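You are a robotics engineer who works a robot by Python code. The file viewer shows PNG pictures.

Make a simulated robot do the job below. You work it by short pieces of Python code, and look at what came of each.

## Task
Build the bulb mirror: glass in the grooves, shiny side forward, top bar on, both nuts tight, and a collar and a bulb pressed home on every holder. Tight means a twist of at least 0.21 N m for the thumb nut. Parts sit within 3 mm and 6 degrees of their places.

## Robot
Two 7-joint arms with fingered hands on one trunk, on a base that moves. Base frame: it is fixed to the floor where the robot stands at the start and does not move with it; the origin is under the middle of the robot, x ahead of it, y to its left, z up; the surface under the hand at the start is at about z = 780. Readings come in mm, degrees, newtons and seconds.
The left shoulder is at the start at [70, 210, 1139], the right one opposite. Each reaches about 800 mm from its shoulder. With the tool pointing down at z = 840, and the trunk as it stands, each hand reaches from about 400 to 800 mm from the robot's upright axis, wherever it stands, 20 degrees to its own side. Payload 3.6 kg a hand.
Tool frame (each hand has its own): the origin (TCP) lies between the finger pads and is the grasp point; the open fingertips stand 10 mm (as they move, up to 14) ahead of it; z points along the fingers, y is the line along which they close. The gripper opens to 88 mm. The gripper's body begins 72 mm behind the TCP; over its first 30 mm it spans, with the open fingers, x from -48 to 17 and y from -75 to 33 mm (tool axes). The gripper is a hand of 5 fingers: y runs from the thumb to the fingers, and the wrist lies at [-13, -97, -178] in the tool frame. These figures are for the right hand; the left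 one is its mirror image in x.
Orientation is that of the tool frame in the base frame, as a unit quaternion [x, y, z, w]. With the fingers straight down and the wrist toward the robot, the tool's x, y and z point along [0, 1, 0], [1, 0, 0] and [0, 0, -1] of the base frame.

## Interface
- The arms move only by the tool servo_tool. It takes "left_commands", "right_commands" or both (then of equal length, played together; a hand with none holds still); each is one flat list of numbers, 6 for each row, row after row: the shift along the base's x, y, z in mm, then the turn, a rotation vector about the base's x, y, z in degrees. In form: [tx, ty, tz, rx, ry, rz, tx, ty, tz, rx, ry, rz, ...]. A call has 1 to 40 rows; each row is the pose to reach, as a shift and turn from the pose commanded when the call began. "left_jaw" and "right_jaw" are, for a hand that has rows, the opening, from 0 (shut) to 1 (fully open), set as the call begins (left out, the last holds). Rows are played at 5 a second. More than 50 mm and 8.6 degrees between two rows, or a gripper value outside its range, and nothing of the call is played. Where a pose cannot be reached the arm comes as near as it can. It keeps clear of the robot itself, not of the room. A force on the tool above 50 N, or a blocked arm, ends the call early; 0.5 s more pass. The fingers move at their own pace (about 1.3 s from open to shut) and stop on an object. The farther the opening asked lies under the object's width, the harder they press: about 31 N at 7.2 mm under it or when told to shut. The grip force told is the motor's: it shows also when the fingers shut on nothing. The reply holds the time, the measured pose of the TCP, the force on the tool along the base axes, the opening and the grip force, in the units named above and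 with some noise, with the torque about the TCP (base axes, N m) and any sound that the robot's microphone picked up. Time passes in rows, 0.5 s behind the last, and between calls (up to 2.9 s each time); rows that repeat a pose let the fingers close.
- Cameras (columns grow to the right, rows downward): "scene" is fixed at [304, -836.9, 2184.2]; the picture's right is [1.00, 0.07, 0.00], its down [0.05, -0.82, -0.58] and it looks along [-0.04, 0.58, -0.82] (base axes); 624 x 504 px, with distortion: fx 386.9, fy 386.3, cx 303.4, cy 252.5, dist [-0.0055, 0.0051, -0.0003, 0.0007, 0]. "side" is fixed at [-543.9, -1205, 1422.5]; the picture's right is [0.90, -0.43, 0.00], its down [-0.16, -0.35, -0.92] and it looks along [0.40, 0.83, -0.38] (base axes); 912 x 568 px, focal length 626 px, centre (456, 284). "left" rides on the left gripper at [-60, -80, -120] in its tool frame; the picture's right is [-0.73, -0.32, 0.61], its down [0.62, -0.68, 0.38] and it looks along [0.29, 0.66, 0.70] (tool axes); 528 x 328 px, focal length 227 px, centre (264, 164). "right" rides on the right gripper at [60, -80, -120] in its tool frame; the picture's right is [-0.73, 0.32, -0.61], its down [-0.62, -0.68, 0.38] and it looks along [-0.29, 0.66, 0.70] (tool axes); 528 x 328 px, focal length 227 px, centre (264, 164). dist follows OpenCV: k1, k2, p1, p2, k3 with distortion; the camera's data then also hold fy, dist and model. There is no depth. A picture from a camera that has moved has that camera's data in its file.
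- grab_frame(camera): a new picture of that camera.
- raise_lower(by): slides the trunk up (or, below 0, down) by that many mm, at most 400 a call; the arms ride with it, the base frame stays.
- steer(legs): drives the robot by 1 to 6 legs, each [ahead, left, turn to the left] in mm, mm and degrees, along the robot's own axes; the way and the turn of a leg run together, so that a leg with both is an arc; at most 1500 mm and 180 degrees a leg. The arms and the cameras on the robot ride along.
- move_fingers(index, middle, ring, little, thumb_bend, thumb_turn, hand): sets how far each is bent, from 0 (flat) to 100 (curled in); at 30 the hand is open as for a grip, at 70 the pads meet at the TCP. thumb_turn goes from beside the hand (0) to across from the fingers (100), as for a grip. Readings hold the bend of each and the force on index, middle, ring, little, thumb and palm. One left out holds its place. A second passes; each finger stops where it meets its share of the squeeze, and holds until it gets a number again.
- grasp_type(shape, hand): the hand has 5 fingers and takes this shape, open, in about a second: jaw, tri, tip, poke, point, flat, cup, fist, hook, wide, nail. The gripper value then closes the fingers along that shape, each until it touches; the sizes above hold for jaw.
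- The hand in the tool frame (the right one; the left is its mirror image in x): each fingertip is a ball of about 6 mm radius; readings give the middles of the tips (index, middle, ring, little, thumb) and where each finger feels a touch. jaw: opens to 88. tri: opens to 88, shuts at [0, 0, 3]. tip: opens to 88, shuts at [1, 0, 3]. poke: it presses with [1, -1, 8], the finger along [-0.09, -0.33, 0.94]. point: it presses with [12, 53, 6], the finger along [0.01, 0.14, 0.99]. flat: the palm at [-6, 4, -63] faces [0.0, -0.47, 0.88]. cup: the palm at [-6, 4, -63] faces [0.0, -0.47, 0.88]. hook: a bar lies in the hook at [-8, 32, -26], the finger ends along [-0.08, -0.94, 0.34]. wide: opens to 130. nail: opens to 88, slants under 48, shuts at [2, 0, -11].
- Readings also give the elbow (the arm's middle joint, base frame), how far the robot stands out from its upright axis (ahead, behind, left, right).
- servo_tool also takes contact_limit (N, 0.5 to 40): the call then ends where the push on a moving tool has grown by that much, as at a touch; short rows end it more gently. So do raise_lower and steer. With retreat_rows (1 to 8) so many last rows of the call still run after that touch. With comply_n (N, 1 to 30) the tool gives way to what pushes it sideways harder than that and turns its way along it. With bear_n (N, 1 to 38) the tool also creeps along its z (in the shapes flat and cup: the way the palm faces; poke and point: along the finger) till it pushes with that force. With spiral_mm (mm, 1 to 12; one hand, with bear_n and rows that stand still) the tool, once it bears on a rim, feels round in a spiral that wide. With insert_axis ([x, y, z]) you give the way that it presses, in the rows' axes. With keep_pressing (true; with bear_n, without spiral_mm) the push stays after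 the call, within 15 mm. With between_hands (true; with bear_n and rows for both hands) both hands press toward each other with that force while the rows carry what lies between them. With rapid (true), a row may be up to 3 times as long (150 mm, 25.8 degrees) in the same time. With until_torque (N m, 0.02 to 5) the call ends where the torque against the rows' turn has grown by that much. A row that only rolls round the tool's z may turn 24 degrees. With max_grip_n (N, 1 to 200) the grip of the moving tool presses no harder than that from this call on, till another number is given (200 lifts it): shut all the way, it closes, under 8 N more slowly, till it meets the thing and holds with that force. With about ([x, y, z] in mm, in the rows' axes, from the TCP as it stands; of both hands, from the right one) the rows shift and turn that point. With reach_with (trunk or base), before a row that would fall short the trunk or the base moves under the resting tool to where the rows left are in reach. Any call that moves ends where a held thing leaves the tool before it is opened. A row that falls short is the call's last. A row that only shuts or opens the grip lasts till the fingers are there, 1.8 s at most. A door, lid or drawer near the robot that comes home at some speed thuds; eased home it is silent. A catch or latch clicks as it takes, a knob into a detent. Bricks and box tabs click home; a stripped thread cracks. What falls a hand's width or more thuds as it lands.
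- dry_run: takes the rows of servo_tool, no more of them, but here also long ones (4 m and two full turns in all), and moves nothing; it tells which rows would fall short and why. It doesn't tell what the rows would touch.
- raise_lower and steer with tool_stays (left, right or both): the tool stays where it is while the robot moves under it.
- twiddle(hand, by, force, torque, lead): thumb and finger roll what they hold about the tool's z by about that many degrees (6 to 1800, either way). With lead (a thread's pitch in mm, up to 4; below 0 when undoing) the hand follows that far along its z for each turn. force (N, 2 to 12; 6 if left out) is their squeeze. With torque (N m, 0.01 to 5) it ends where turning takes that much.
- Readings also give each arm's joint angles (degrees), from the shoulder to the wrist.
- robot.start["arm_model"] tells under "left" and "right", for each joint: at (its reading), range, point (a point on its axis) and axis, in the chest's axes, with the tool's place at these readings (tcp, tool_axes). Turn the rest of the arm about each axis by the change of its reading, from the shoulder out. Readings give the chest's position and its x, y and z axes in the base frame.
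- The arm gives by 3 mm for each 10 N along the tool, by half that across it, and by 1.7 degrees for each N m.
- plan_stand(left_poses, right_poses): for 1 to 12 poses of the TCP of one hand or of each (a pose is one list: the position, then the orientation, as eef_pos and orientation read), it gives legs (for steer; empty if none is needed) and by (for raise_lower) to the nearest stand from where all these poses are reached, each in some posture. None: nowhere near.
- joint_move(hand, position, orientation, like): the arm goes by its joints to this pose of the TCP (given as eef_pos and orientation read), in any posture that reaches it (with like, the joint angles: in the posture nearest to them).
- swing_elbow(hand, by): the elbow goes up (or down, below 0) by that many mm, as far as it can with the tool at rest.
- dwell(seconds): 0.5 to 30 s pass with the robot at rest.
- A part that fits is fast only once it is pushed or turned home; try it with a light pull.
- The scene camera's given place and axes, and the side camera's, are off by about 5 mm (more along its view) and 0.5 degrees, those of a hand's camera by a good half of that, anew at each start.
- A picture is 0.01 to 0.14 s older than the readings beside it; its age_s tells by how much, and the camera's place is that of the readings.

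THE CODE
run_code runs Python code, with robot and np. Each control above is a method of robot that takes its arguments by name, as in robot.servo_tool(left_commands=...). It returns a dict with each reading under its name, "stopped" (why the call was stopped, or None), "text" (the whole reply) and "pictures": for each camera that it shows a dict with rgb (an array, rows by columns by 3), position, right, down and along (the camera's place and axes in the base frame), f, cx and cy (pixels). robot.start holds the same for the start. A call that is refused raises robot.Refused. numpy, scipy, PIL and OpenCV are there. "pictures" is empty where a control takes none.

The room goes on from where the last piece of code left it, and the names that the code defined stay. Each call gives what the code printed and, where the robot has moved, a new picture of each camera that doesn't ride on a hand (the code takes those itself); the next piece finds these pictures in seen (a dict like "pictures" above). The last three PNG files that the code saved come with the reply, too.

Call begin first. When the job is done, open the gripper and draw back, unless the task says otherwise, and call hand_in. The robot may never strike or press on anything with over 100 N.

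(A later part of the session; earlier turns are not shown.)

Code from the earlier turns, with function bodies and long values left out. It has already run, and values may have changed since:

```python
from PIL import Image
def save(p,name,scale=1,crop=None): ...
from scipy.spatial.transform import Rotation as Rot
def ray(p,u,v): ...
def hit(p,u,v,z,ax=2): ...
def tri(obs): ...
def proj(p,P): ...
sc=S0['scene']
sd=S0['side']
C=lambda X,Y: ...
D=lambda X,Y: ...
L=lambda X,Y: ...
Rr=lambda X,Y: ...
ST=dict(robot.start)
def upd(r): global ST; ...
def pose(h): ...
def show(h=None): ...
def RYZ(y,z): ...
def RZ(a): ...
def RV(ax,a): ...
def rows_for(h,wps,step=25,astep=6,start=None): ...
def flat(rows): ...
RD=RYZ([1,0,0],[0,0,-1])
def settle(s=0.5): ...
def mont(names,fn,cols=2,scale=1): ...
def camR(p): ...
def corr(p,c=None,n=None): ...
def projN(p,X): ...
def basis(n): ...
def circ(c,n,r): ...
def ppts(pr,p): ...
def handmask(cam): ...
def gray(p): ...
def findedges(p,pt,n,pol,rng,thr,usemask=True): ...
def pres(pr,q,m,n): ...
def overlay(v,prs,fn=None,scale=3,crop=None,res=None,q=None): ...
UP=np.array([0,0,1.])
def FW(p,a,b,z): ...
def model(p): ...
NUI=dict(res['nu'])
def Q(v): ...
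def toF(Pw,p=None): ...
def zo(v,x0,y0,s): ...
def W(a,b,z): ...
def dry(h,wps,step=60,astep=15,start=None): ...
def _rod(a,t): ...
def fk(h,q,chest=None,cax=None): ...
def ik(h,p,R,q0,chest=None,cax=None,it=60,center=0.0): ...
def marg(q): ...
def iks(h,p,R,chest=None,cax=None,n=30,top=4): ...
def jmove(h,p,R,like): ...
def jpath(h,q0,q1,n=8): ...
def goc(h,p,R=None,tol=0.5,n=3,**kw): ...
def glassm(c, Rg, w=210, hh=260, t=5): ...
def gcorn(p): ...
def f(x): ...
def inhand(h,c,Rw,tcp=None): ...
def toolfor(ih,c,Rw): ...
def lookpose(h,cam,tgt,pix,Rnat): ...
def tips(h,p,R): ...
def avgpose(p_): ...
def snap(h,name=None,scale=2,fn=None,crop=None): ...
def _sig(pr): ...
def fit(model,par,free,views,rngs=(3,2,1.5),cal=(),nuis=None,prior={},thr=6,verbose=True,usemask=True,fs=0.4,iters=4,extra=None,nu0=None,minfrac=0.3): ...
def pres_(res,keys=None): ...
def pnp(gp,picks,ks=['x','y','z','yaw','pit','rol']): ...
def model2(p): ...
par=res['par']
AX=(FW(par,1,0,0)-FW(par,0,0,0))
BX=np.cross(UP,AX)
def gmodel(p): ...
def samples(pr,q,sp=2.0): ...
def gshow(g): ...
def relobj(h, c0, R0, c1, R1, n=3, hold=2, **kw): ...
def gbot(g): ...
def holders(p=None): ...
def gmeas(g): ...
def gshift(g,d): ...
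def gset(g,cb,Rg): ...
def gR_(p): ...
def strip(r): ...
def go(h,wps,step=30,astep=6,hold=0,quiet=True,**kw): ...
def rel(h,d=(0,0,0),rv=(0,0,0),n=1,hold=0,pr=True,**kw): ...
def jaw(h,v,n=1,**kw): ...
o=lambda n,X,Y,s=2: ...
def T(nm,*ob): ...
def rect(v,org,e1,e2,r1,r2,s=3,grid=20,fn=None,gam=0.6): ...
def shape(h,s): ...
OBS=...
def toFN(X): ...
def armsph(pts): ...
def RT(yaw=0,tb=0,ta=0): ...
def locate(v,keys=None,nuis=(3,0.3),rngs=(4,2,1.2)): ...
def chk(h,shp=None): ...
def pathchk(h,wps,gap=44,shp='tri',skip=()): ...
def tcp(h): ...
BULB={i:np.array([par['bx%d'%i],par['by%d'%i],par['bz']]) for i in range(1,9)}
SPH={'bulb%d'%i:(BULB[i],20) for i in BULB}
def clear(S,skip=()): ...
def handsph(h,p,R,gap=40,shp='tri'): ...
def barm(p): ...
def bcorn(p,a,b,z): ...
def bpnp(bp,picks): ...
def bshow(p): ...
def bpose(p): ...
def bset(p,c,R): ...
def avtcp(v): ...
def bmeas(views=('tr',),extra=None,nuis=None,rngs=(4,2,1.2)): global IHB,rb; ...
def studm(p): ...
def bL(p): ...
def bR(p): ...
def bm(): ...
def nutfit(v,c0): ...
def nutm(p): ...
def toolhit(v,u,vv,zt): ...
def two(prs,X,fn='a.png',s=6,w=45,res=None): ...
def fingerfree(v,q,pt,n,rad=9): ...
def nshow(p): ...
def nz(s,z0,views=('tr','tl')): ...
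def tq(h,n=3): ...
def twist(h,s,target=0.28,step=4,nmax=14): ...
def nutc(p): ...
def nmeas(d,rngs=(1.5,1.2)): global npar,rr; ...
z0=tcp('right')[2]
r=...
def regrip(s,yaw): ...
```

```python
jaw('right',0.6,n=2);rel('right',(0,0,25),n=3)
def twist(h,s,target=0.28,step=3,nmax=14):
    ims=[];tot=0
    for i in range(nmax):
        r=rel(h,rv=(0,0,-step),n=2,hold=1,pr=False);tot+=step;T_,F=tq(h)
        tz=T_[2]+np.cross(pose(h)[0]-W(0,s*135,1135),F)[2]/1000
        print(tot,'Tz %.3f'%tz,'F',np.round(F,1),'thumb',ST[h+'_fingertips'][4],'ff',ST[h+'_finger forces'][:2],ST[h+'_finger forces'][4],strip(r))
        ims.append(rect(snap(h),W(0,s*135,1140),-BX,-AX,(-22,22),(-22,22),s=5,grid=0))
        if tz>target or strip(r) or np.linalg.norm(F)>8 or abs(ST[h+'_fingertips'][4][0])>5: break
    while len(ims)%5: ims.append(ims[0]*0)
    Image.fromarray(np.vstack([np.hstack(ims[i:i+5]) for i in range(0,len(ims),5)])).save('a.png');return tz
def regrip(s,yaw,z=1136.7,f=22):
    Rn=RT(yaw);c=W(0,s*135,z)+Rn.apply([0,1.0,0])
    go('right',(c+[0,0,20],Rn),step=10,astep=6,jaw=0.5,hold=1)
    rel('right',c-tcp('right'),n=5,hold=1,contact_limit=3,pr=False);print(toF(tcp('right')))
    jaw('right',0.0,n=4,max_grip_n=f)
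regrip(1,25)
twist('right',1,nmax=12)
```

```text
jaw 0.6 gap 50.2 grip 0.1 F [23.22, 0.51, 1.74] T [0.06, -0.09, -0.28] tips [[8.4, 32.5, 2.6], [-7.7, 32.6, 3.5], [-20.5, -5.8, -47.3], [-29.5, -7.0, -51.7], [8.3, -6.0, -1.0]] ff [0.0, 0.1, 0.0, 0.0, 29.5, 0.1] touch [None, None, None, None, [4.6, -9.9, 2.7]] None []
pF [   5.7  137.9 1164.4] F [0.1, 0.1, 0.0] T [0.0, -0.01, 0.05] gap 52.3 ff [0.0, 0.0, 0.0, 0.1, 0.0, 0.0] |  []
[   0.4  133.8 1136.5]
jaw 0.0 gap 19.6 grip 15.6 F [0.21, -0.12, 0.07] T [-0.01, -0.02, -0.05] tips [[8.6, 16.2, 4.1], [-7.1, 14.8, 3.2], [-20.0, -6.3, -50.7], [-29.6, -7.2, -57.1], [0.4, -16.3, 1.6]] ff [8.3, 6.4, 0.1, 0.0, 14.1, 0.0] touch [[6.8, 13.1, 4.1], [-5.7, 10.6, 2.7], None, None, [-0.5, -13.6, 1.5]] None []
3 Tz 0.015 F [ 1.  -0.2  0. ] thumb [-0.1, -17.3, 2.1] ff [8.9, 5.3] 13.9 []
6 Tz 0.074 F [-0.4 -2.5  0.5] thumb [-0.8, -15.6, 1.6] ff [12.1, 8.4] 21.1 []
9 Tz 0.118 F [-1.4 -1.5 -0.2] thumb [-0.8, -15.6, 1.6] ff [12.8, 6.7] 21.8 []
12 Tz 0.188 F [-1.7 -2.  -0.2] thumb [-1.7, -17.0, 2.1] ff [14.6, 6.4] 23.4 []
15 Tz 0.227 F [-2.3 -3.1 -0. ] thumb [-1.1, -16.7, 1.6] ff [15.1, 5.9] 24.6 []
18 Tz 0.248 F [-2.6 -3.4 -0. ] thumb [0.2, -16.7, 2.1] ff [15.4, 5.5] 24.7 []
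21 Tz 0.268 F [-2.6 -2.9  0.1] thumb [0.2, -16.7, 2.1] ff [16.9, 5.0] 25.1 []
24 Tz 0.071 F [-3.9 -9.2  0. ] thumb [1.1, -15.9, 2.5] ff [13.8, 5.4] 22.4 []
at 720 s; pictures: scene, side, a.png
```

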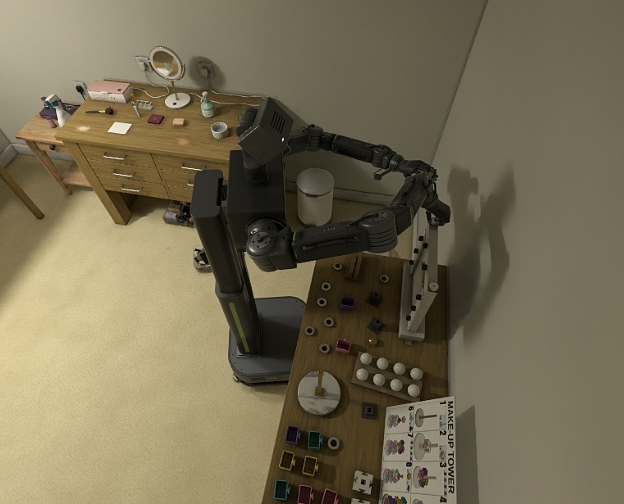

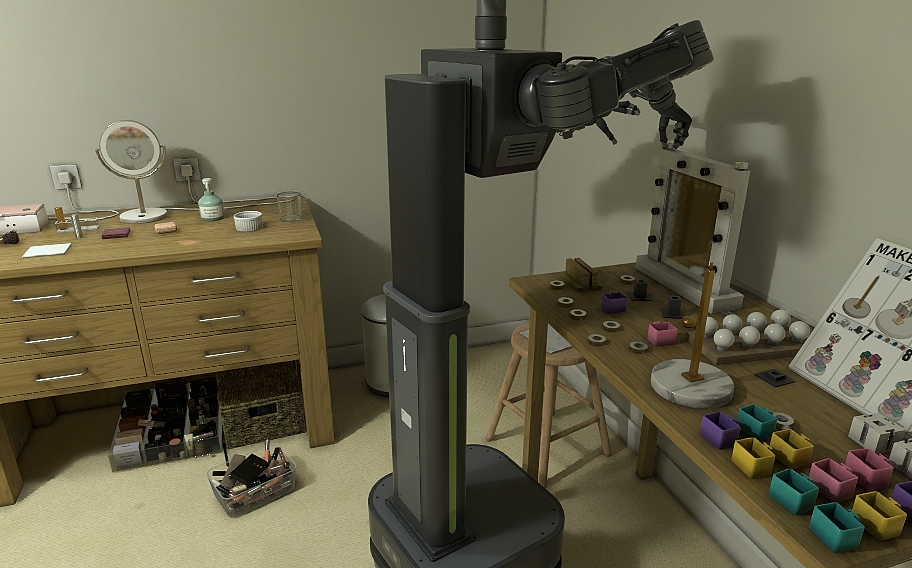

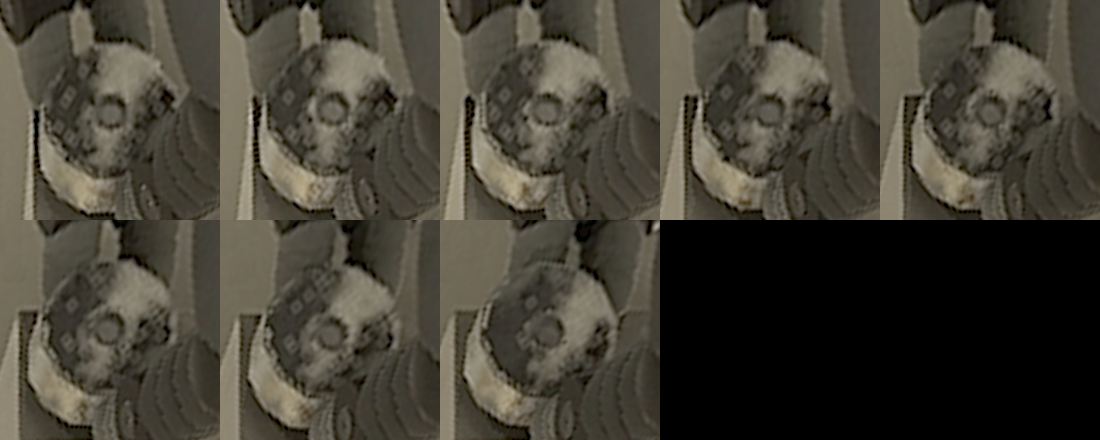

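```python
jaw('right',0.55,n=2);rel('right',(0,0,50),n=4)
OBS['nutL']=([-14,121,1126],[14,149,1141]);OBS['nutR']=([-14,-149,1126],[14,-121,1141]);del OBS['studL'],OBS['studR']
go('left',[(W(-200,340,1160),None)])
go('right',(W(-110,40,1200),RT(10)),hold=1);snap('right','r37',2,'a.png');chk('right');chk('left')
```

```text
jaw 0.55 gap 49.1 grip 0.0 F [-0.68, -1.84, 0.26] T [0.0, -0.01, 0.04] tips [[7.0, 30.2, 4.9], [-8.0, 29.9, 4.3], [-20.8, -6.4, -46.8], [-30.2, -6.9, -51.6], [0.1, -30.7, 3.1]] ff [0.0, 0.0, 0.0, 0.0, 0.0, 0.0] touch None None []
pF [  -0.8  135.3 1186.7] F [0.2, -0.9, 0.7] T [-0.03, 0.0, 0.01] gap 49.1 ff [0.1, 0.0, 0.0, 0.1, 0.0, 0.1] |  []
right pF [-109.2   39.8 1201.2] q [ 124.   29. -116.  114.   76.  -69.   93.] elbF [-235. -269. 1456.] arm [('bar', (256, 14)), ('nutL', (273, 14))] hand [('bar', (80, 23)), ('nutL', (105, 19)), ('glass', (133, 23))]
left pF [-198.9  339.3 1160.6] q [  0.  71. -13. 114.   1.  21.  58.] elbF [-661.  477. 1198.] arm [('stand', (398, 14)), ('bar', (405, 14))] hand [('bar', (228, 20)), ('nutL', (236, 20)), ('postL', (255, 20))]
at 727 s; pictures: scene, side, a.png
```

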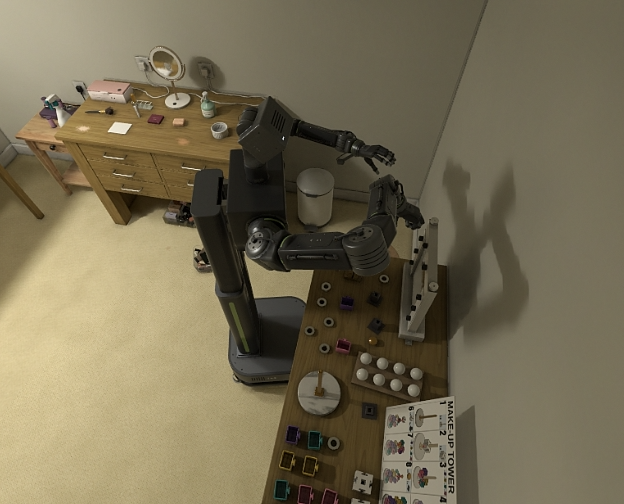

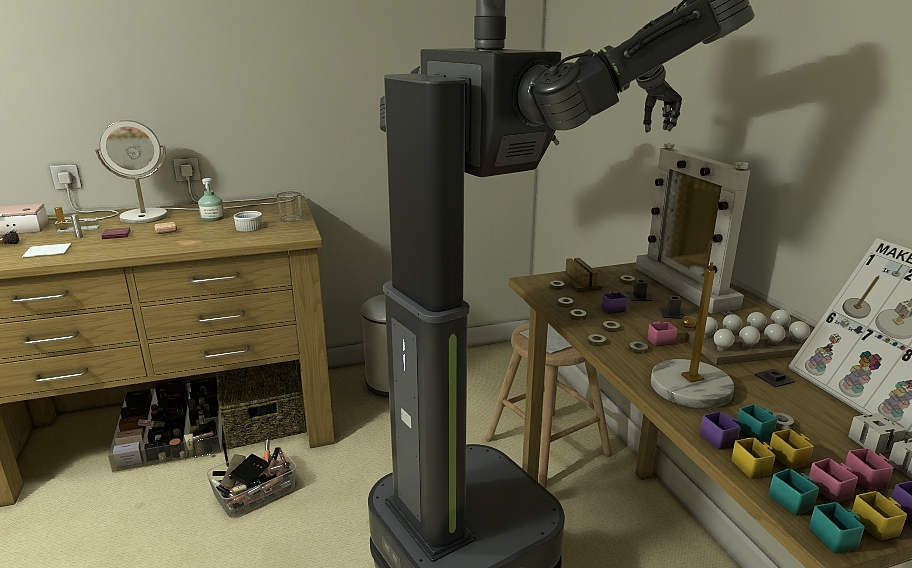

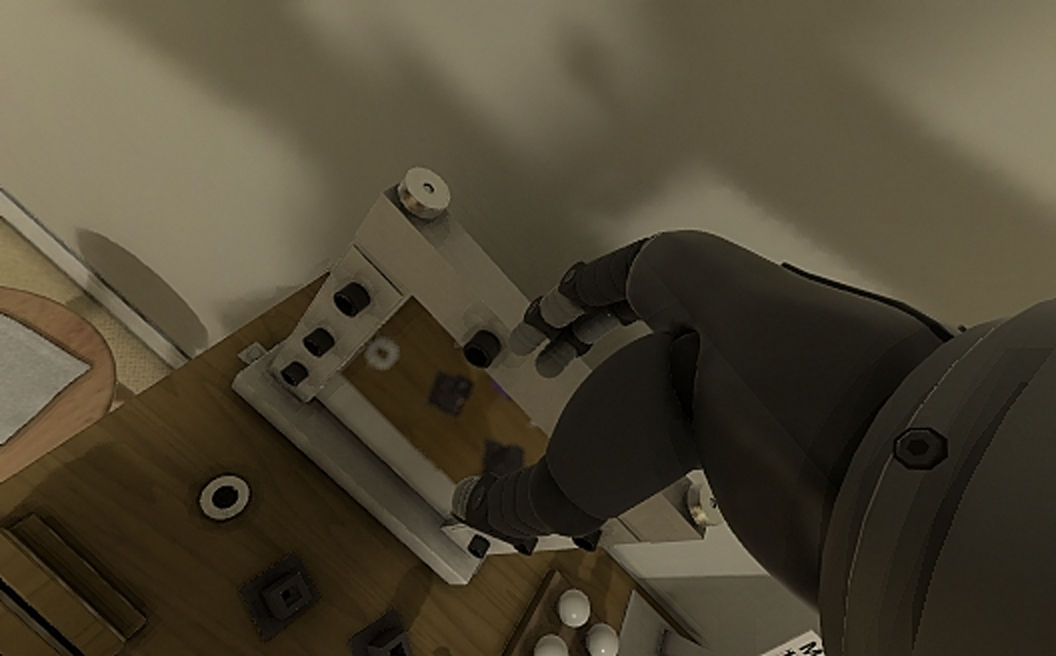

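```python
HP={'R1':(-125,880.3),'R2':(-125,960.3),'R3':(-125,1040.3),'TR':(-45,1103.7),'TL':(45,1103.7),'L3':(125,1040.3),'L2':(125,960.3),'L1':(125,880.3)}
def RI(phi,h='right'):
    s=-1 if h=='right' else 1
    return RYZ(UP*np.cos(np.radians(phi))+s*BX*np.sin(np.radians(phi)),AX)
COL={k:np.array([par['cx%d'%k],par['cy%d'%k],790.]) for k in range(1,9)}
for k in COL: SPH['col%d'%k]=(COL[k]-[0,0,19],22)
def stand(x,y,hd,z): return np.array([x+4,y,z]),RZ(hd).as_matrix()
def best(h,p,R,st,seeds,gap=44,skip=()):
    out=[]
    for s_ in seeds:
        q,e,pts=ik(h,p,R,s_,*st,center=20,it=40)
        if e<3: out.append((min(marg(q),clear(armsph(pts),skip)[0][1][0]/2),marg(q),clear(armsph(pts),skip)[0],np.round(q),np.round(toF(pts[3]))))
    return max(out,key=lambda x:x[0]) if out else None
seeds=[[90,30,-110,90,40,-50,80],[60,40,-90,100,-30,-50,100],[20,40,-30,100,-60,0,60],[40,30,-60,90,-100,30,0]]
for k,(b,z) in HP.items():
    if k in('R1','L1','R2','TR'): print(k,[(phi,clear(handsph('right',W(-35,b,z),RI(phi),40),('postR','postL','holdR','holdL','bar','glass'))[0]) for phi in(0,45,90,120,150)])
for st_ in((-100,0,0,1200),(-100,100,-8,1200)):
    st=stand(*st_);print(st_)
    for k in('R1','R3','TL','L1'):
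        b,z=HP[k]
        for phi in(0,45,90,125,160): print('  ',k,phi,best('right',W(-35,b,z),RI(phi),st,seeds))
```

```text
R1 [(0, ('table', (-50, 2))), (45, ('purple', (-42, 2))), (90, ('purple', (-5, 2))), (120, ('sp1', (-1, 13))), (150, ('sp1', (6, 13)))]
R2 [(0, ('purple', (7, 2))), (45, ('purple', (9, 2))), (90, ('sp2', (73, 2))), (120, ('sp1', (79, 13))), (150, ('sp1', (86, 13)))]
TR [(0, ('nutR', (65, 23))), (45, ('nutR', (48, 22))), (90, ('nutR', (45, 19))), (120, ('nutR', (54, 19))), (150, ('nutR', (67, 20)))]
L1 [(0, ('stand', (-52, 2))), (45, ('stand', (-48, 2))), (90, ('stand', (7, 2))), (120, ('fbase', (29, 21))), (150, ('fbase', (18, 21)))]
(-100, 0, 0, 1200)
   R1 0 None
   R1 45 None
   R1 90 (-1.0, 5.96202389704057, ('purple', (-2, 14)), array([ 51., -17.,  42.,  12.,  21.,  60.,  35.]), array([-438., -124., 1029.]))
   R1 125 (10.653891146206846, 10.653891146206846, ('purple', (54, 14)), array([  77.,    5., -133.,   49., -149.,   70.,   67.]), array([-380., -192., 1110.]))
   R1 160 (23.350934850126585, 23.350934850126585, ('purple', (95, 14)), array([  76.,   20., -113.,   65.,   23.,  -58.,  -97.]), array([-379., -269., 1117.]))
   R3 0 (25.350759794117124, 25.350759794117124, ('sp1', (78, 14)), array([ 42.,  23., -51.,  66., -99., -56., 133.]), array([-453., -297.,  995.]))
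   R3 45 (20.208469762157875, 20.208469762157875, ('purple', (90, 12)), array([ 37.,   4., -28.,  62., -98., -60., 152.]), array([-469., -206.,  969.]))
   R3 90 (9.690531902743771, 9.690531902743771, ('purple', (134, 11)), array([ 37.,  -9., -14.,  67., -80., -62., 162.]), array([-476., -146.,  977.]))
   R3 125 (5.692730923143927, 5.692730923143927, ('bar', (133, 14)), array([ 39., -16.,  -2.,  75., -61., -64., 166.]), array([-479., -114.,  989.]))
   R3 160 (17.630241804078103, 17.630241804078103, ('bar', (133, 14)), array([ 101.,   25., -121.,   82., -137.,   63.,   78.]), array([-375., -295., 1242.]))
   TL 0 (22.230133517414863, 22.230133517414863, ('stand', (132, 14)), array([ 54.,   1., -57.,  53., -92., -59., 119.]), array([-420., -173., 1032.]))
   TL 45 (5.505409684696737, 5.505409684696737, ('holdL', (132, 14)), array([ 59., -17., -43.,  30., -90., -75., 153.]), array([-433.,  -84., 1070.]))
   TL 90 None
   TL 125 (1.2571872871206722, 1.2571872871206722, ('bar', (134, 14)), array([  97.,  -16., -127.,   37., -125.,   80.,   44.]), array([-401.,  -82., 1217.]))
   TL 160 (13.78486497715312, 13.78486497715312, ('bar', (144, 14)), array([ 103.,   -4., -120.,   54.,   61.,  -67., -110.]), array([-382., -139., 1257.]))
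   L1 0 None
   L1 45 None
   L1 90 None
   L1 125 None
   L1 160 None
(-100, 100, -8, 1200)
   R1 0 None
   R1 45 None
   R1 90 None
   R1 125 (10.654412493848668, 10.654412493848668, ('purple', (54, 14)), array([  75.,    4., -133.,   41., -153.,   58.,   64.]), array([-422., -143., 1101.]))
   R1 160 (36.28686642978937, 36.28686642978937, ('purple', (95, 14)), array([  74.,   19., -111.,   56.,   22.,  -45., -105.]), array([-429., -215., 1110.]))
   R3 0 (26.963326191646253, 26.963326191646253, ('sp1', (78, 14)), array([ 38.,   4., -10.,  52.,  15.,  38.,  -8.]), array([-503., -157.,  977.]))
   R3 45 (11.504027954063567, 11.504027954063567, ('sp2', (91, 14)), array([ 38., -11.,   5.,  54.,  37.,  37.,  -5.]), array([-504.,  -83.,  982.]))
   R3 90 (8.808963028369476, 8.808963028369476, ('purple', (140, 11)), array([ 41.,  -6., -14.,  62., -75., -53., 163.]), array([-494., -101.,  988.]))
   R3 125 (12.609239716682822, 12.609239716682822, ('bar', (133, 14)), array([  98.,   15., -130.,   70., -145.,   68.,   56.]), array([-413., -199., 1227.]))
   R3 160 (28.20369192024185, 28.20369192024185, ('bar', (133, 14)), array([  98.,   26., -118.,   75.,   42.,  -53., -112.]), array([-428., -251., 1227.]))
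   TL 0 (25.376532681447344, 25.376532681447344, ('stand', (132, 14)), array([ 57.,   4., -64.,  52., -90., -56., 128.]), array([-448., -138., 1045.]))
   TL 45 (11.297620917567421, 11.297620917567421, ('holdL', (132, 14)), array([ 57., -12., -48.,  38., -85., -68., 153.]), array([-454.,  -58., 1055.]))
   TL 90 (0.3234907298997314, 0.3234907298997314, ('bar', (133, 14)), array([ 59., -21., -29.,  38., -73., -71., 172.]), array([-459.,  -16., 1079.]))
   TL 125 (6.6122188664928245, 6.6122188664928245, ('bar', (134, 14)), array([  99.,  -11., -126.,   47., -130.,   74.,   45.]), array([-417.,  -61., 1230.]))
   TL 160 (19.479297793967277, 19.479297793967277, ('bar', (144, 14)), array([ 103.,   -0., -117.,   58.,   57.,  -62., -115.]), array([-411., -115., 1255.]))
   L1 0 None
   L1 45 None
   L1 90 None
   L1 125 None
   L1 160 None
at 727 s; pictures: none, as the robot has not moved
```

```python
OBS['sp1']=([-145,-151,780],[-111,-117,827]);OBS['sp2']=([-162,-35,780],[-128,-1,827])
sI=[[85,20,-115,70,30,-55,-105]];sP=[[70,35,-115,95,10,-55,100]]
def f_(x): return 'None' if x is None else '%d/%d'%(x[1],x[2][1][0])
for st_ in((-60,60,0,1230),(-20,80,0,1230),(-60,60,12,1230),(-100,0,12,1230),(-20,0,0,1230),(0,100,-8,1250)):
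    st=stand(*st_);print(st_)
    for phi in(165,185): print('   ins',phi,[k+':'+f_(best('right',W(-35,b,z),RI(phi),st,sI,skip=('bar',))) for k,(b,z) in HP.items()])
    print('   col',[f_(best('right',COL[k],RT(15),st,sP)) for k in range(1,9)],'bulb',[f_(best('right',BULB[k],RT(0),st,sP)) for k in range(1,9)])
for k in('R1','L1'): print(k,[(phi,clear(handsph('right',W(-22,*HP[k]),RI(phi),48),('postR','postL','holdR','holdL','bar','glass'))[0]) for phi in(150,165,180,195,210)])
```

```text
(-60, 60, 0, 1230)
   ins 165 ['R1:25/99', 'R2:20/134', 'R3:17/151', 'TR:15/185', 'TL:14/159', 'L3:13/149', 'L2:14/134', 'L1:8/95']
   ins 185 ['R1:39/104', 'R2:33/119', 'R3:29/149', 'TR:23/173', 'TL:21/170', 'L3:20/149', 'L2:23/132', 'L1:20/102']
   col ['35/92', '11/137', '9/100', '17/116', '25/124', '18/146', '32/97', 'None'] bulb ['41/29', '40/30', '40/51', 'None', '40/-10', '40/-10', '13/26', 'None']
(-20, 80, 0, 1230)
   ins 165 ['R1:21/99', 'R2:17/129', 'R3:14/151', 'TR:12/185', 'TL:13/159', 'L3:11/149', 'L2:10/134', 'L1:13/95']
   ins 185 ['R1:36/94', 'R2:31/113', 'R3:27/148', 'TR:20/173', 'TL:19/170', 'L3:17/149', 'L2:17/132', 'L1:22/102']
   col ['33/92', '6/137', '6/91', '14/113', '20/124', '15/146', '29/97', 'None'] bulb ['41/31', '40/30', '41/46', 'None', '40/-9', '39/-8', '8/32', 'None']
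(-60, 60, 12, 1230)
   ins 165 ['R1:21/99', 'R2:17/132', 'R3:13/151', 'TR:9/185', 'TL:10/159', 'L3:10/149', 'L2:11/134', 'L1:14/95']
   ins 185 ['R1:36/100', 'R2:31/118', 'R3:26/147', 'TR:18/173', 'TL:16/170', 'L3:17/149', 'L2:18/132', 'L1:22/102']
   col ['34/92', '6/137', '5/87', '14/97', '20/115', '15/146', '28/94', 'None'] bulb ['42/32', '41/33', '40/49', 'None', '42/-9', '40/-6', '9/33', 'None']
(-100, 0, 12, 1230)
   ins 165 ['R1:22/99', 'R2:17/131', 'R3:14/151', 'TR:12/185', 'TL:12/159', 'L3:13/149', 'L2:16/134', 'L1:None']
   ins 185 ['R1:35/89', 'R2:29/109', 'R3:25/144', 'TR:20/173', 'TL:19/170', 'L3:20/149', 'L2:23/132', 'L1:20/102']
   col ['38/92', '12/137', '6/100', '11/75', '24/94', '15/132', '27/87', '36/91'] bulb ['42/21', '41/20', '41/36', 'None', '42/-15', '41/-15', '41/6', 'None']
(-20, 0, 0, 1230)
   ins 165 ['R1:14/78', 'R2:11/132', 'R3:11/151', 'TR:12/185', 'TL:12/159', 'L3:8/149', 'L2:9/134', 'L1:2/95']
   ins 185 ['R1:27/52', 'R2:22/90', 'R3:19/144', 'TR:18/173', 'TL:18/170', 'L3:16/149', 'L2:16/132', 'L1:14/102']
   col ['30/92', '7/137', 'None', '3/54', '18/75', '11/128', '21/83', '40/111'] bulb ['39/8', '41/6', '41/19', '40/45', '41/-23', '40/-21', '41/1', '4/38']
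(0, 100, -8, 1250)
   ins 165 ['R1:26/99', 'R2:20/134', 'R3:17/151', 'TR:15/185', 'TL:14/159', 'L3:11/149', 'L2:11/134', 'L1:15/95']
   ins 185 ['R1:40/108', 'R2:34/126', 'R3:30/149', 'TR:22/173', 'TL:20/170', 'L3:18/149', 'L2:19/132', 'L1:23/102']
   col ['35/92', '7/137', '11/121', '19/140', '26/127', '21/146', '35/97', 'None'] bulb ['39/36', '39/39', '1/79', 'None', '36/-7', 'None', '22/34', 'None']
R1 [(150, ('fbase', (7, 21))), (165, ('fbase', (4, 21))), (180, ('fbase', (4, 18))), (195, ('fbase', (4, 18))), (210, ('fbase', (7, 18)))]
L1 [(150, ('fbase', (7, 21))), (165, ('fbase', (4, 21))), (180, ('fbase', (4, 18))), (195, ('fbase', (4, 18))), (210, ('fbase', (7, 18)))]
at 727 s; pictures: none, as the robot has not moved
```

```python
print('dresser front right top',tri([(sc,254,163),(sd,322,243)]),'bin',hit(sc,315,185,300),hit(sc,315,228,0),'basket',hit(sc,203,262,80),hit(sd,255,485,60),'dresser mirror',tri([(sc,166,62),(sd,131,148)]))
def drive(x,y,hd,**kw):
    x0,y0,h0=ST['robot x, y, heading'];d=RZ(-h0).apply([x-x0,y-y0,0]);t=np.radians(hd-h0)
    if abs(t)>1e-3:
        V=np.array([[np.sin(t),-(1-np.cos(t))],[1-np.cos(t),np.sin(t)]])/t;d[:2]=np.linalg.solve(V,d[:2])
    r=upd(robot.steer(legs=[[float(d[0]),float(d[1]),float(hd-h0)]],**kw));print('base',r['robot x, y, heading'],r['stopped'],strip(r));return r
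go('left',(W(-270,350,1200),RV(BX,-30)*RZ(0)*RD))
drive(-60,60,0);upd(robot.raise_lower(by=1230-ST['chest position'][2]));chk('right');chk('left')
```

```text
dresser front right top (array([-84.9, 778.3, 737.3]), array([14.4, 14.4])) bin [ 258.6 1056.7  300. ] [272.4 923.7   0. ] basket [-444.4  525.8   80. ] [-435.9  520.7   60. ] dresser mirror (array([-619.3, 1256.5, 1021.2]), array([5.4, 5.4]))
  !! None ['left hand out of reach, approached as far as the arm can: row 9 (row 9: joint 4 at its end (1 is at the shoulder); short by 10.0 mm and 5.0 degrees)']
base [-63.6, 61.6, 0.1] None []
right pF [-220.2   37.5 1121.7] q [ 124.   29. -116.  114.   76.  -69.   93.] elbF [-387. -251. 1379.] arm [('bar', (287, 14)), ('nutL', (308, 14))] hand [('bar', (134, 21)), ('nutL', (165, 18)), ('postL', (169, 18))]
left pF [-327.6  365.2 1115.9] q [-49.  79.  48. 144.  34. -39.  58.] elbF [-752.  559. 1191.] arm [('table', (433, 14)), ('stand', (452, 14))] hand [('bar', (321, 19)), ('stand', (328, 17)), ('nutL', (334, 19))]
at 734 s; pictures: scene, side
```

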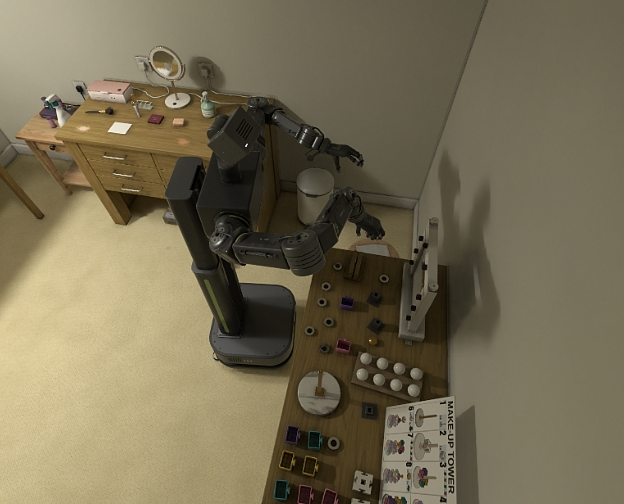

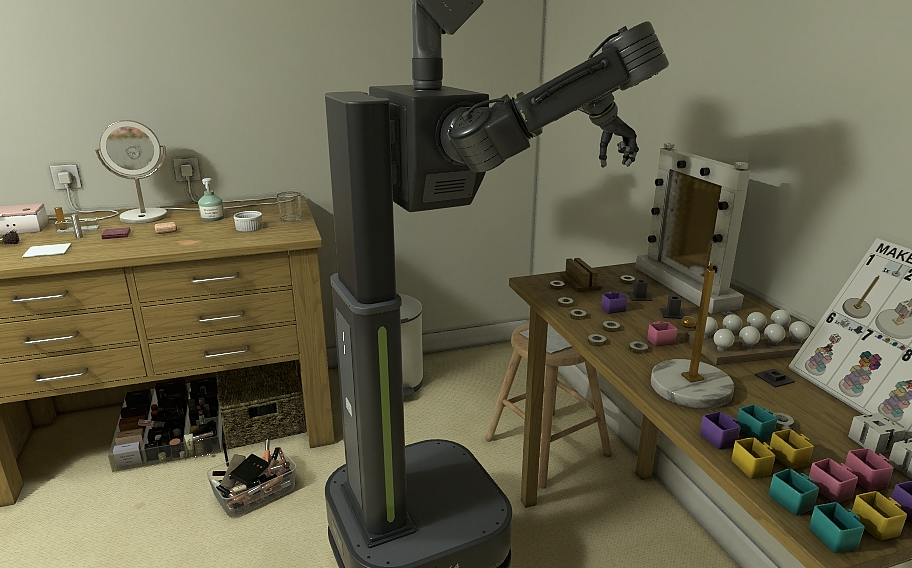

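```python
print(ST['chest position'])
wps=[(COL[1]+[0,0,150]-AX*30,RT(15)),(COL[1]+[0,0,45],None)]
pathchk('right',wps+[(COL[1],None)],gap=50,skip=('col1',));r=dry('right',wps+[(COL[1],None)])
go('right',wps,jaw=0.58,step=25,hold=1);chk('right');snap('right','c1',5,'a.png',(130,150,330,300));
```

```text
[-56.2, 63.3, 1229.3]
path hand (0, 'table', 20, [-116.0, 85.0, 790.0]) arm (92, 'stand', 14) margin 15 q end [  73.   11. -116.   60.   45.  -38.   78.]
7 ['every row is in reach']
right pF [-114.1   84.3  833.7] q [  82.   12. -122.   69.   49.  -40.   82.] elbF [-337. -160. 1171.] arm [('stand', (136, 14)), ('holdL', (138, 14))] hand [('fbase', (29, 22)), ('holdL', (29, 18)), ('postL', (39, 21))]
at 738 s; pictures: scene, side, a.png
```

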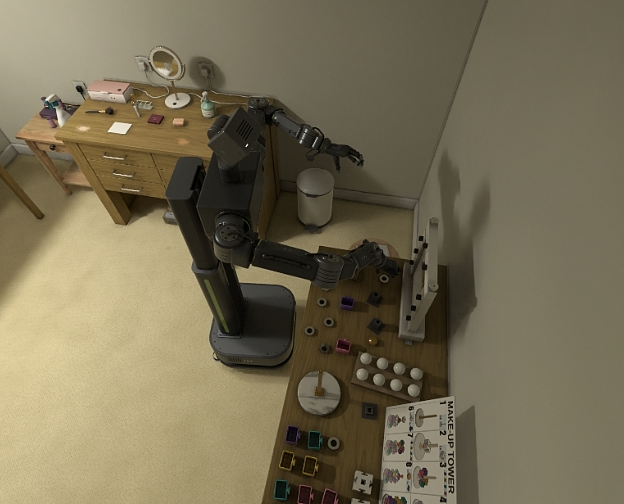

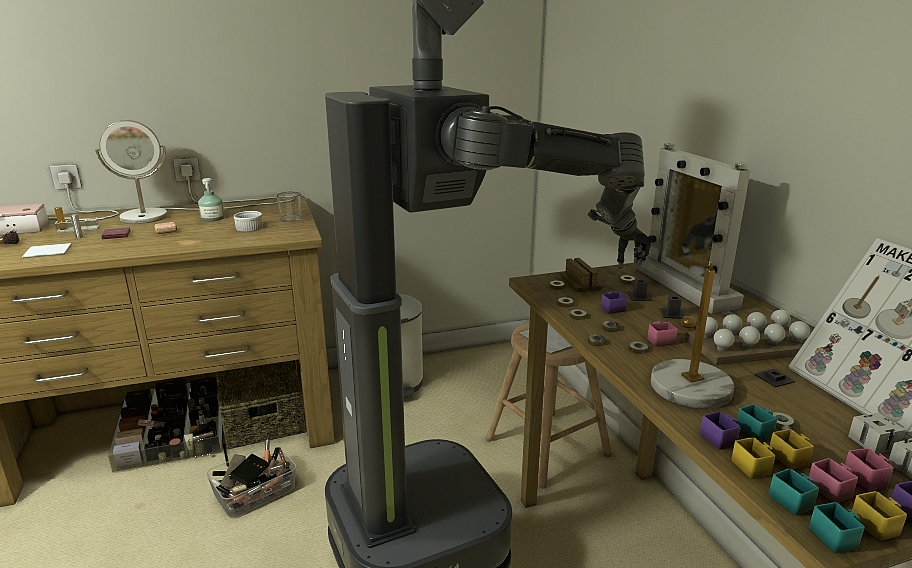

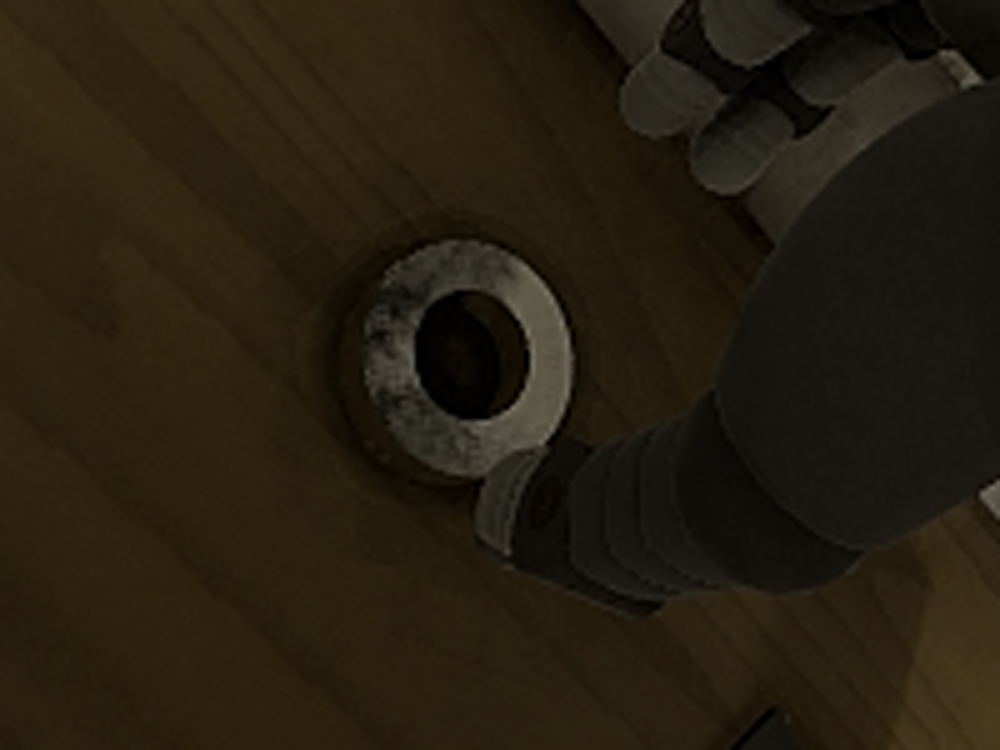

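```python
np.set_printoptions(precision=2)
def colm(p):
    c=np.array([p['x'],p['y'],p['z']]);n=Rot.from_euler('xy',[p.get('rx',0),p.get('ry',0)],degrees=True).apply(UP)
    return {'o':(('circ',c,n,p['R']),1),'i':(('circ',c,n,p['r']),-1)}
cp=dict(x=COL[1][0],y=COL[1][1],z=790,R=19.2,r=10.1)
rr=fit(colm,cp,['x','y','z','R','r'],['c1','r37','r23','l2','l3','r4','l7'],rngs=(2,1.2),usemask=False,nuis=(0.6,0.06),nu0=NUI,thr=4);pres_(rr)
cp=rr['par'];d_=colm(cp);d_['b']=(('circ',np.array([cp['x'],cp['y'],780.3]),UP,cp['r']),0);d_['b2']=(('circ',np.array([cp['x'],cp['y'],780.3]),UP,cp['R']),0)
overlay('c1',d_,'a.png',12,(185,185,260,260),res=rr);
```

```text
rng 2 n 401 med 0.132
rng 1.2 n 400 med 0.157
{'x': (564.67, 0.39), 'y': (27.21, 0.33), 'z': (789.73, 0.96), 'R': (19.15, 0.1), 'r': (10.38, 0.1)}
at 738 s; pictures: a.png
```

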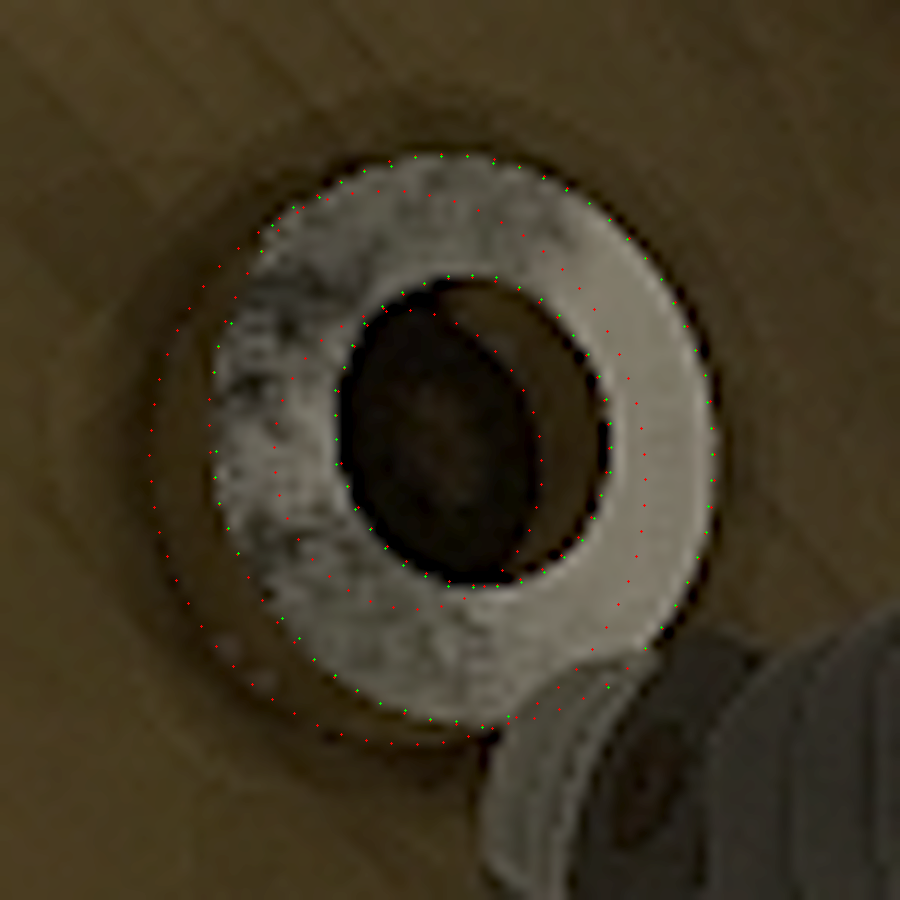

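```python
np.set_printoptions(precision=1)
CP=dict(R=19.1,r=10.4)
def pickcol(k,f=15):
    snap('right','tr')
    rr=fit(colm,dict(CP,x=COL[k][0],y=COL[k][1],z=790),['x','y'],['tr'],rngs=(4,2,1.2),usemask=False,thr=4,verbose=False)
    c=np.array([rr['par']['x'],rr['par']['y'],790.]);tp,tR=avtcp('tr');print('collar',k,toF(c),'moved',c-COL[k],'n',sum(map(len,rr['rs'])))
    d=c+tR.apply([0,0.8,0])-tp
    rel('right',[d[0],d[1],d[2]+8],n=4,pr=False)
    r=rel('right',(0,0,-11),n=11,contact_limit=2,pr=False) if False else upd(robot.servo_tool(right_commands=flat([[0,0,-1.0*(i+1),0,0,0] for i in range(11)]),contact_limit=2))
    z=tcp('right')[2];print('touch z %.1f'%z,bool(r['stopped']))
    if z>793: print('TOO HIGH');return False
    rel('right',(0,0,0.9),pr=False)
    jaw('right',0.0,n=3,max_grip_n=f)
    rel('right',(0,0,40),n=6,hold=1,pr=False);return True
pickcol(1);print(ST['right_finger forces'],ST['right_touch']);snap('right','tr',5,'a.png',(190,140,340,280));
```

```text
collar 1 [-116.5   84.6  790. ] moved [-0.5  0.   0. ] n 92
touch z 790.4 True
jaw 0.0 gap 28.9 grip 14.0 F [0.03, 0.19, -0.1] T [0.0, -0.03, 0.01] tips [[7.0, 18.9, 2.9], [-6.6, 19.6, 2.7], [-21.3, -5.9, -50.7], [-29.9, -7.1, -56.0], [-0.1, -23.5, 2.4]] ff [7.0, 6.5, 0.0, 0.1, 12.9, 0.0] touch [[6.1, 15.9, 2.9], [-6.2, 16.5, 3.2], None, None, [0.4, -19.6, 1.6]] None []
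[6.4, 6.5, 0.0, 0.0, 13.4, 0.0] [[7.5, 16.4, 2.6], [-5.7, 16.2, 3.3], None, None, [0.5, -19.6, 1.9]]
at 746 s; pictures: scene, side, a.png
```

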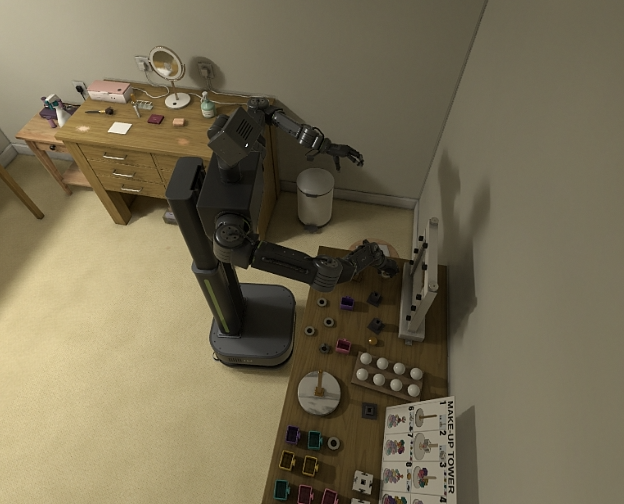

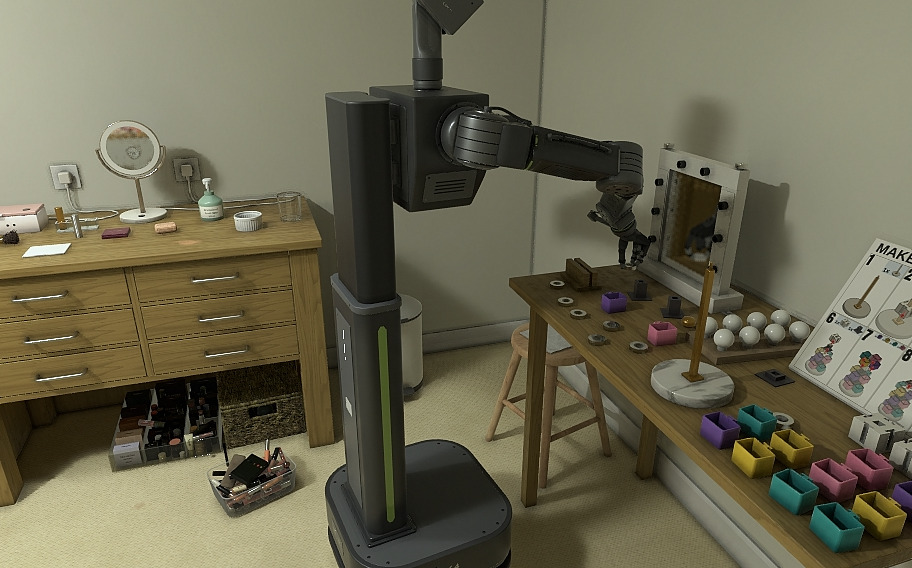

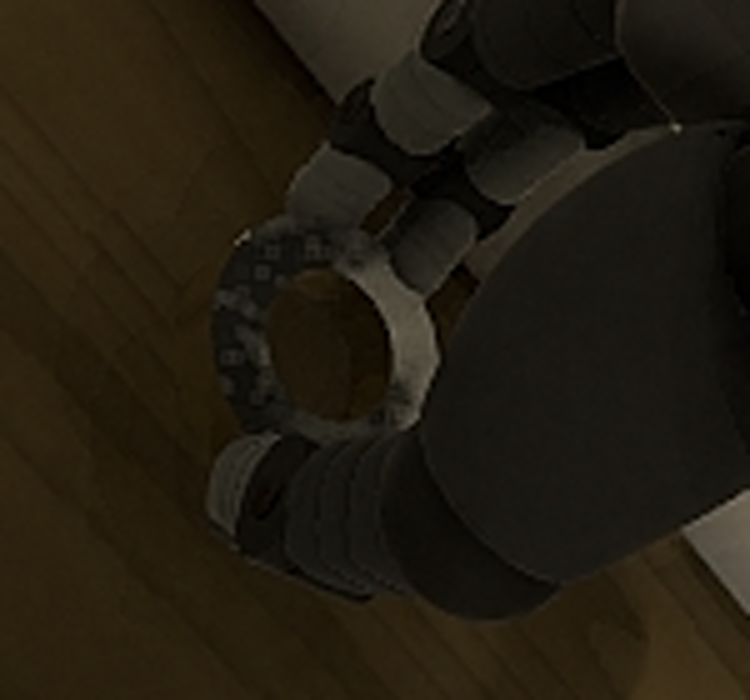

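```python
import inspect
print(list(SPH.keys())); print(list(OBS.keys()))
show('right')
print(ST.keys())
```

```text
['bulb1', 'bulb2', 'bulb3', 'bulb4', 'bulb5', 'bulb6', 'bulb7', 'bulb8', 'col1', 'col2', 'col3', 'col4', 'col5', 'col6', 'col7', 'col8']
['table', 'wall', 'fbase', 'postR', 'postL', 'glass', 'holdR', 'holdL', 'tray', 'rod', 'tbase', 'poster1', 'poster2', 'poster3', 'sp1', 'sp2', 'gold', 'stand', 'purple', 'pink', 'bar', 'nutL', 'nutR']
right p [564.7  28.1 830.4] y [0.992, 0.128, -0.001] z [-0.002, 0.001, -1.0] F [-1.2, -1.0, 0.4] T [0.03, -0.02, 0.01] gap 27.7 grip 15.1
   q [78.9, 13.4, -115.9, 67.9, 47.2, -42.2, 78.0] elbow [308.4, -193.9, 1157.2] ff [6.4, 6.5, 0.0, 0.0, 13.4, 0.0]
   stopped: None t 746.0 base [-63.6, 61.6, 0.1] chest [-55.6, 62.2, 1227.5]
dict_keys(['stopped', 'text', 't', 'left_eef_pos', 'left_orientation', 'left_contact_force', 'left_ft_torque', 'left_finger_gap', 'left_gripper_force', 'left_shape', 'left_bend', 'left_finger forces', 'left_fingertips', 'left_joint angles', 'left_elbow', 'right_eef_pos', 'right_orientation', 'right_contact_force', 'right_ft_torque', 'right_finger_gap', 'right_gripper_force', 'right_shape', 'right_bend', 'right_finger forces', 'right_fingertips', 'right_joint angles', 'right_elbow', 'trunk travel left (down, up)', 'robot x, y, heading', 'stands out', 'chest position', 'chest axes', 'pictures', 'arm_model', 'left_mean force', 'right_mean force', "right joints allow a turn about the tool's z of", "left joints allow a turn about the tool's z of", 'left hand out of reach, approached as far as the arm can', 'right_touch', 'stopped in row 8 (right hand)', 'stopped in row 9 (right hand)', 'stopped in row 15 (right hand)', 'stopped in row 13 (right hand)', 'stopped in row 12 (right hand)', 'stopped in row 21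 (right hand)', 'stopped in row 6 (right hand)', 'fingers rolled', 'strokes', 'stopped in row 14 (right hand)', 'stopped in row 3 (right hand)', 'stopped in row 11 (right hand)'])
at 746 s; pictures: none, as the robot has not moved
```

```python
snap('right','tr',fn='a.png'); snap('scene','sc',fn='b.png'); snap('side','sd',fn='c.png',scale=1)
SPH.pop('col1',None)
```

```text
at 746 s; pictures: a.png, b.png, c.png
```

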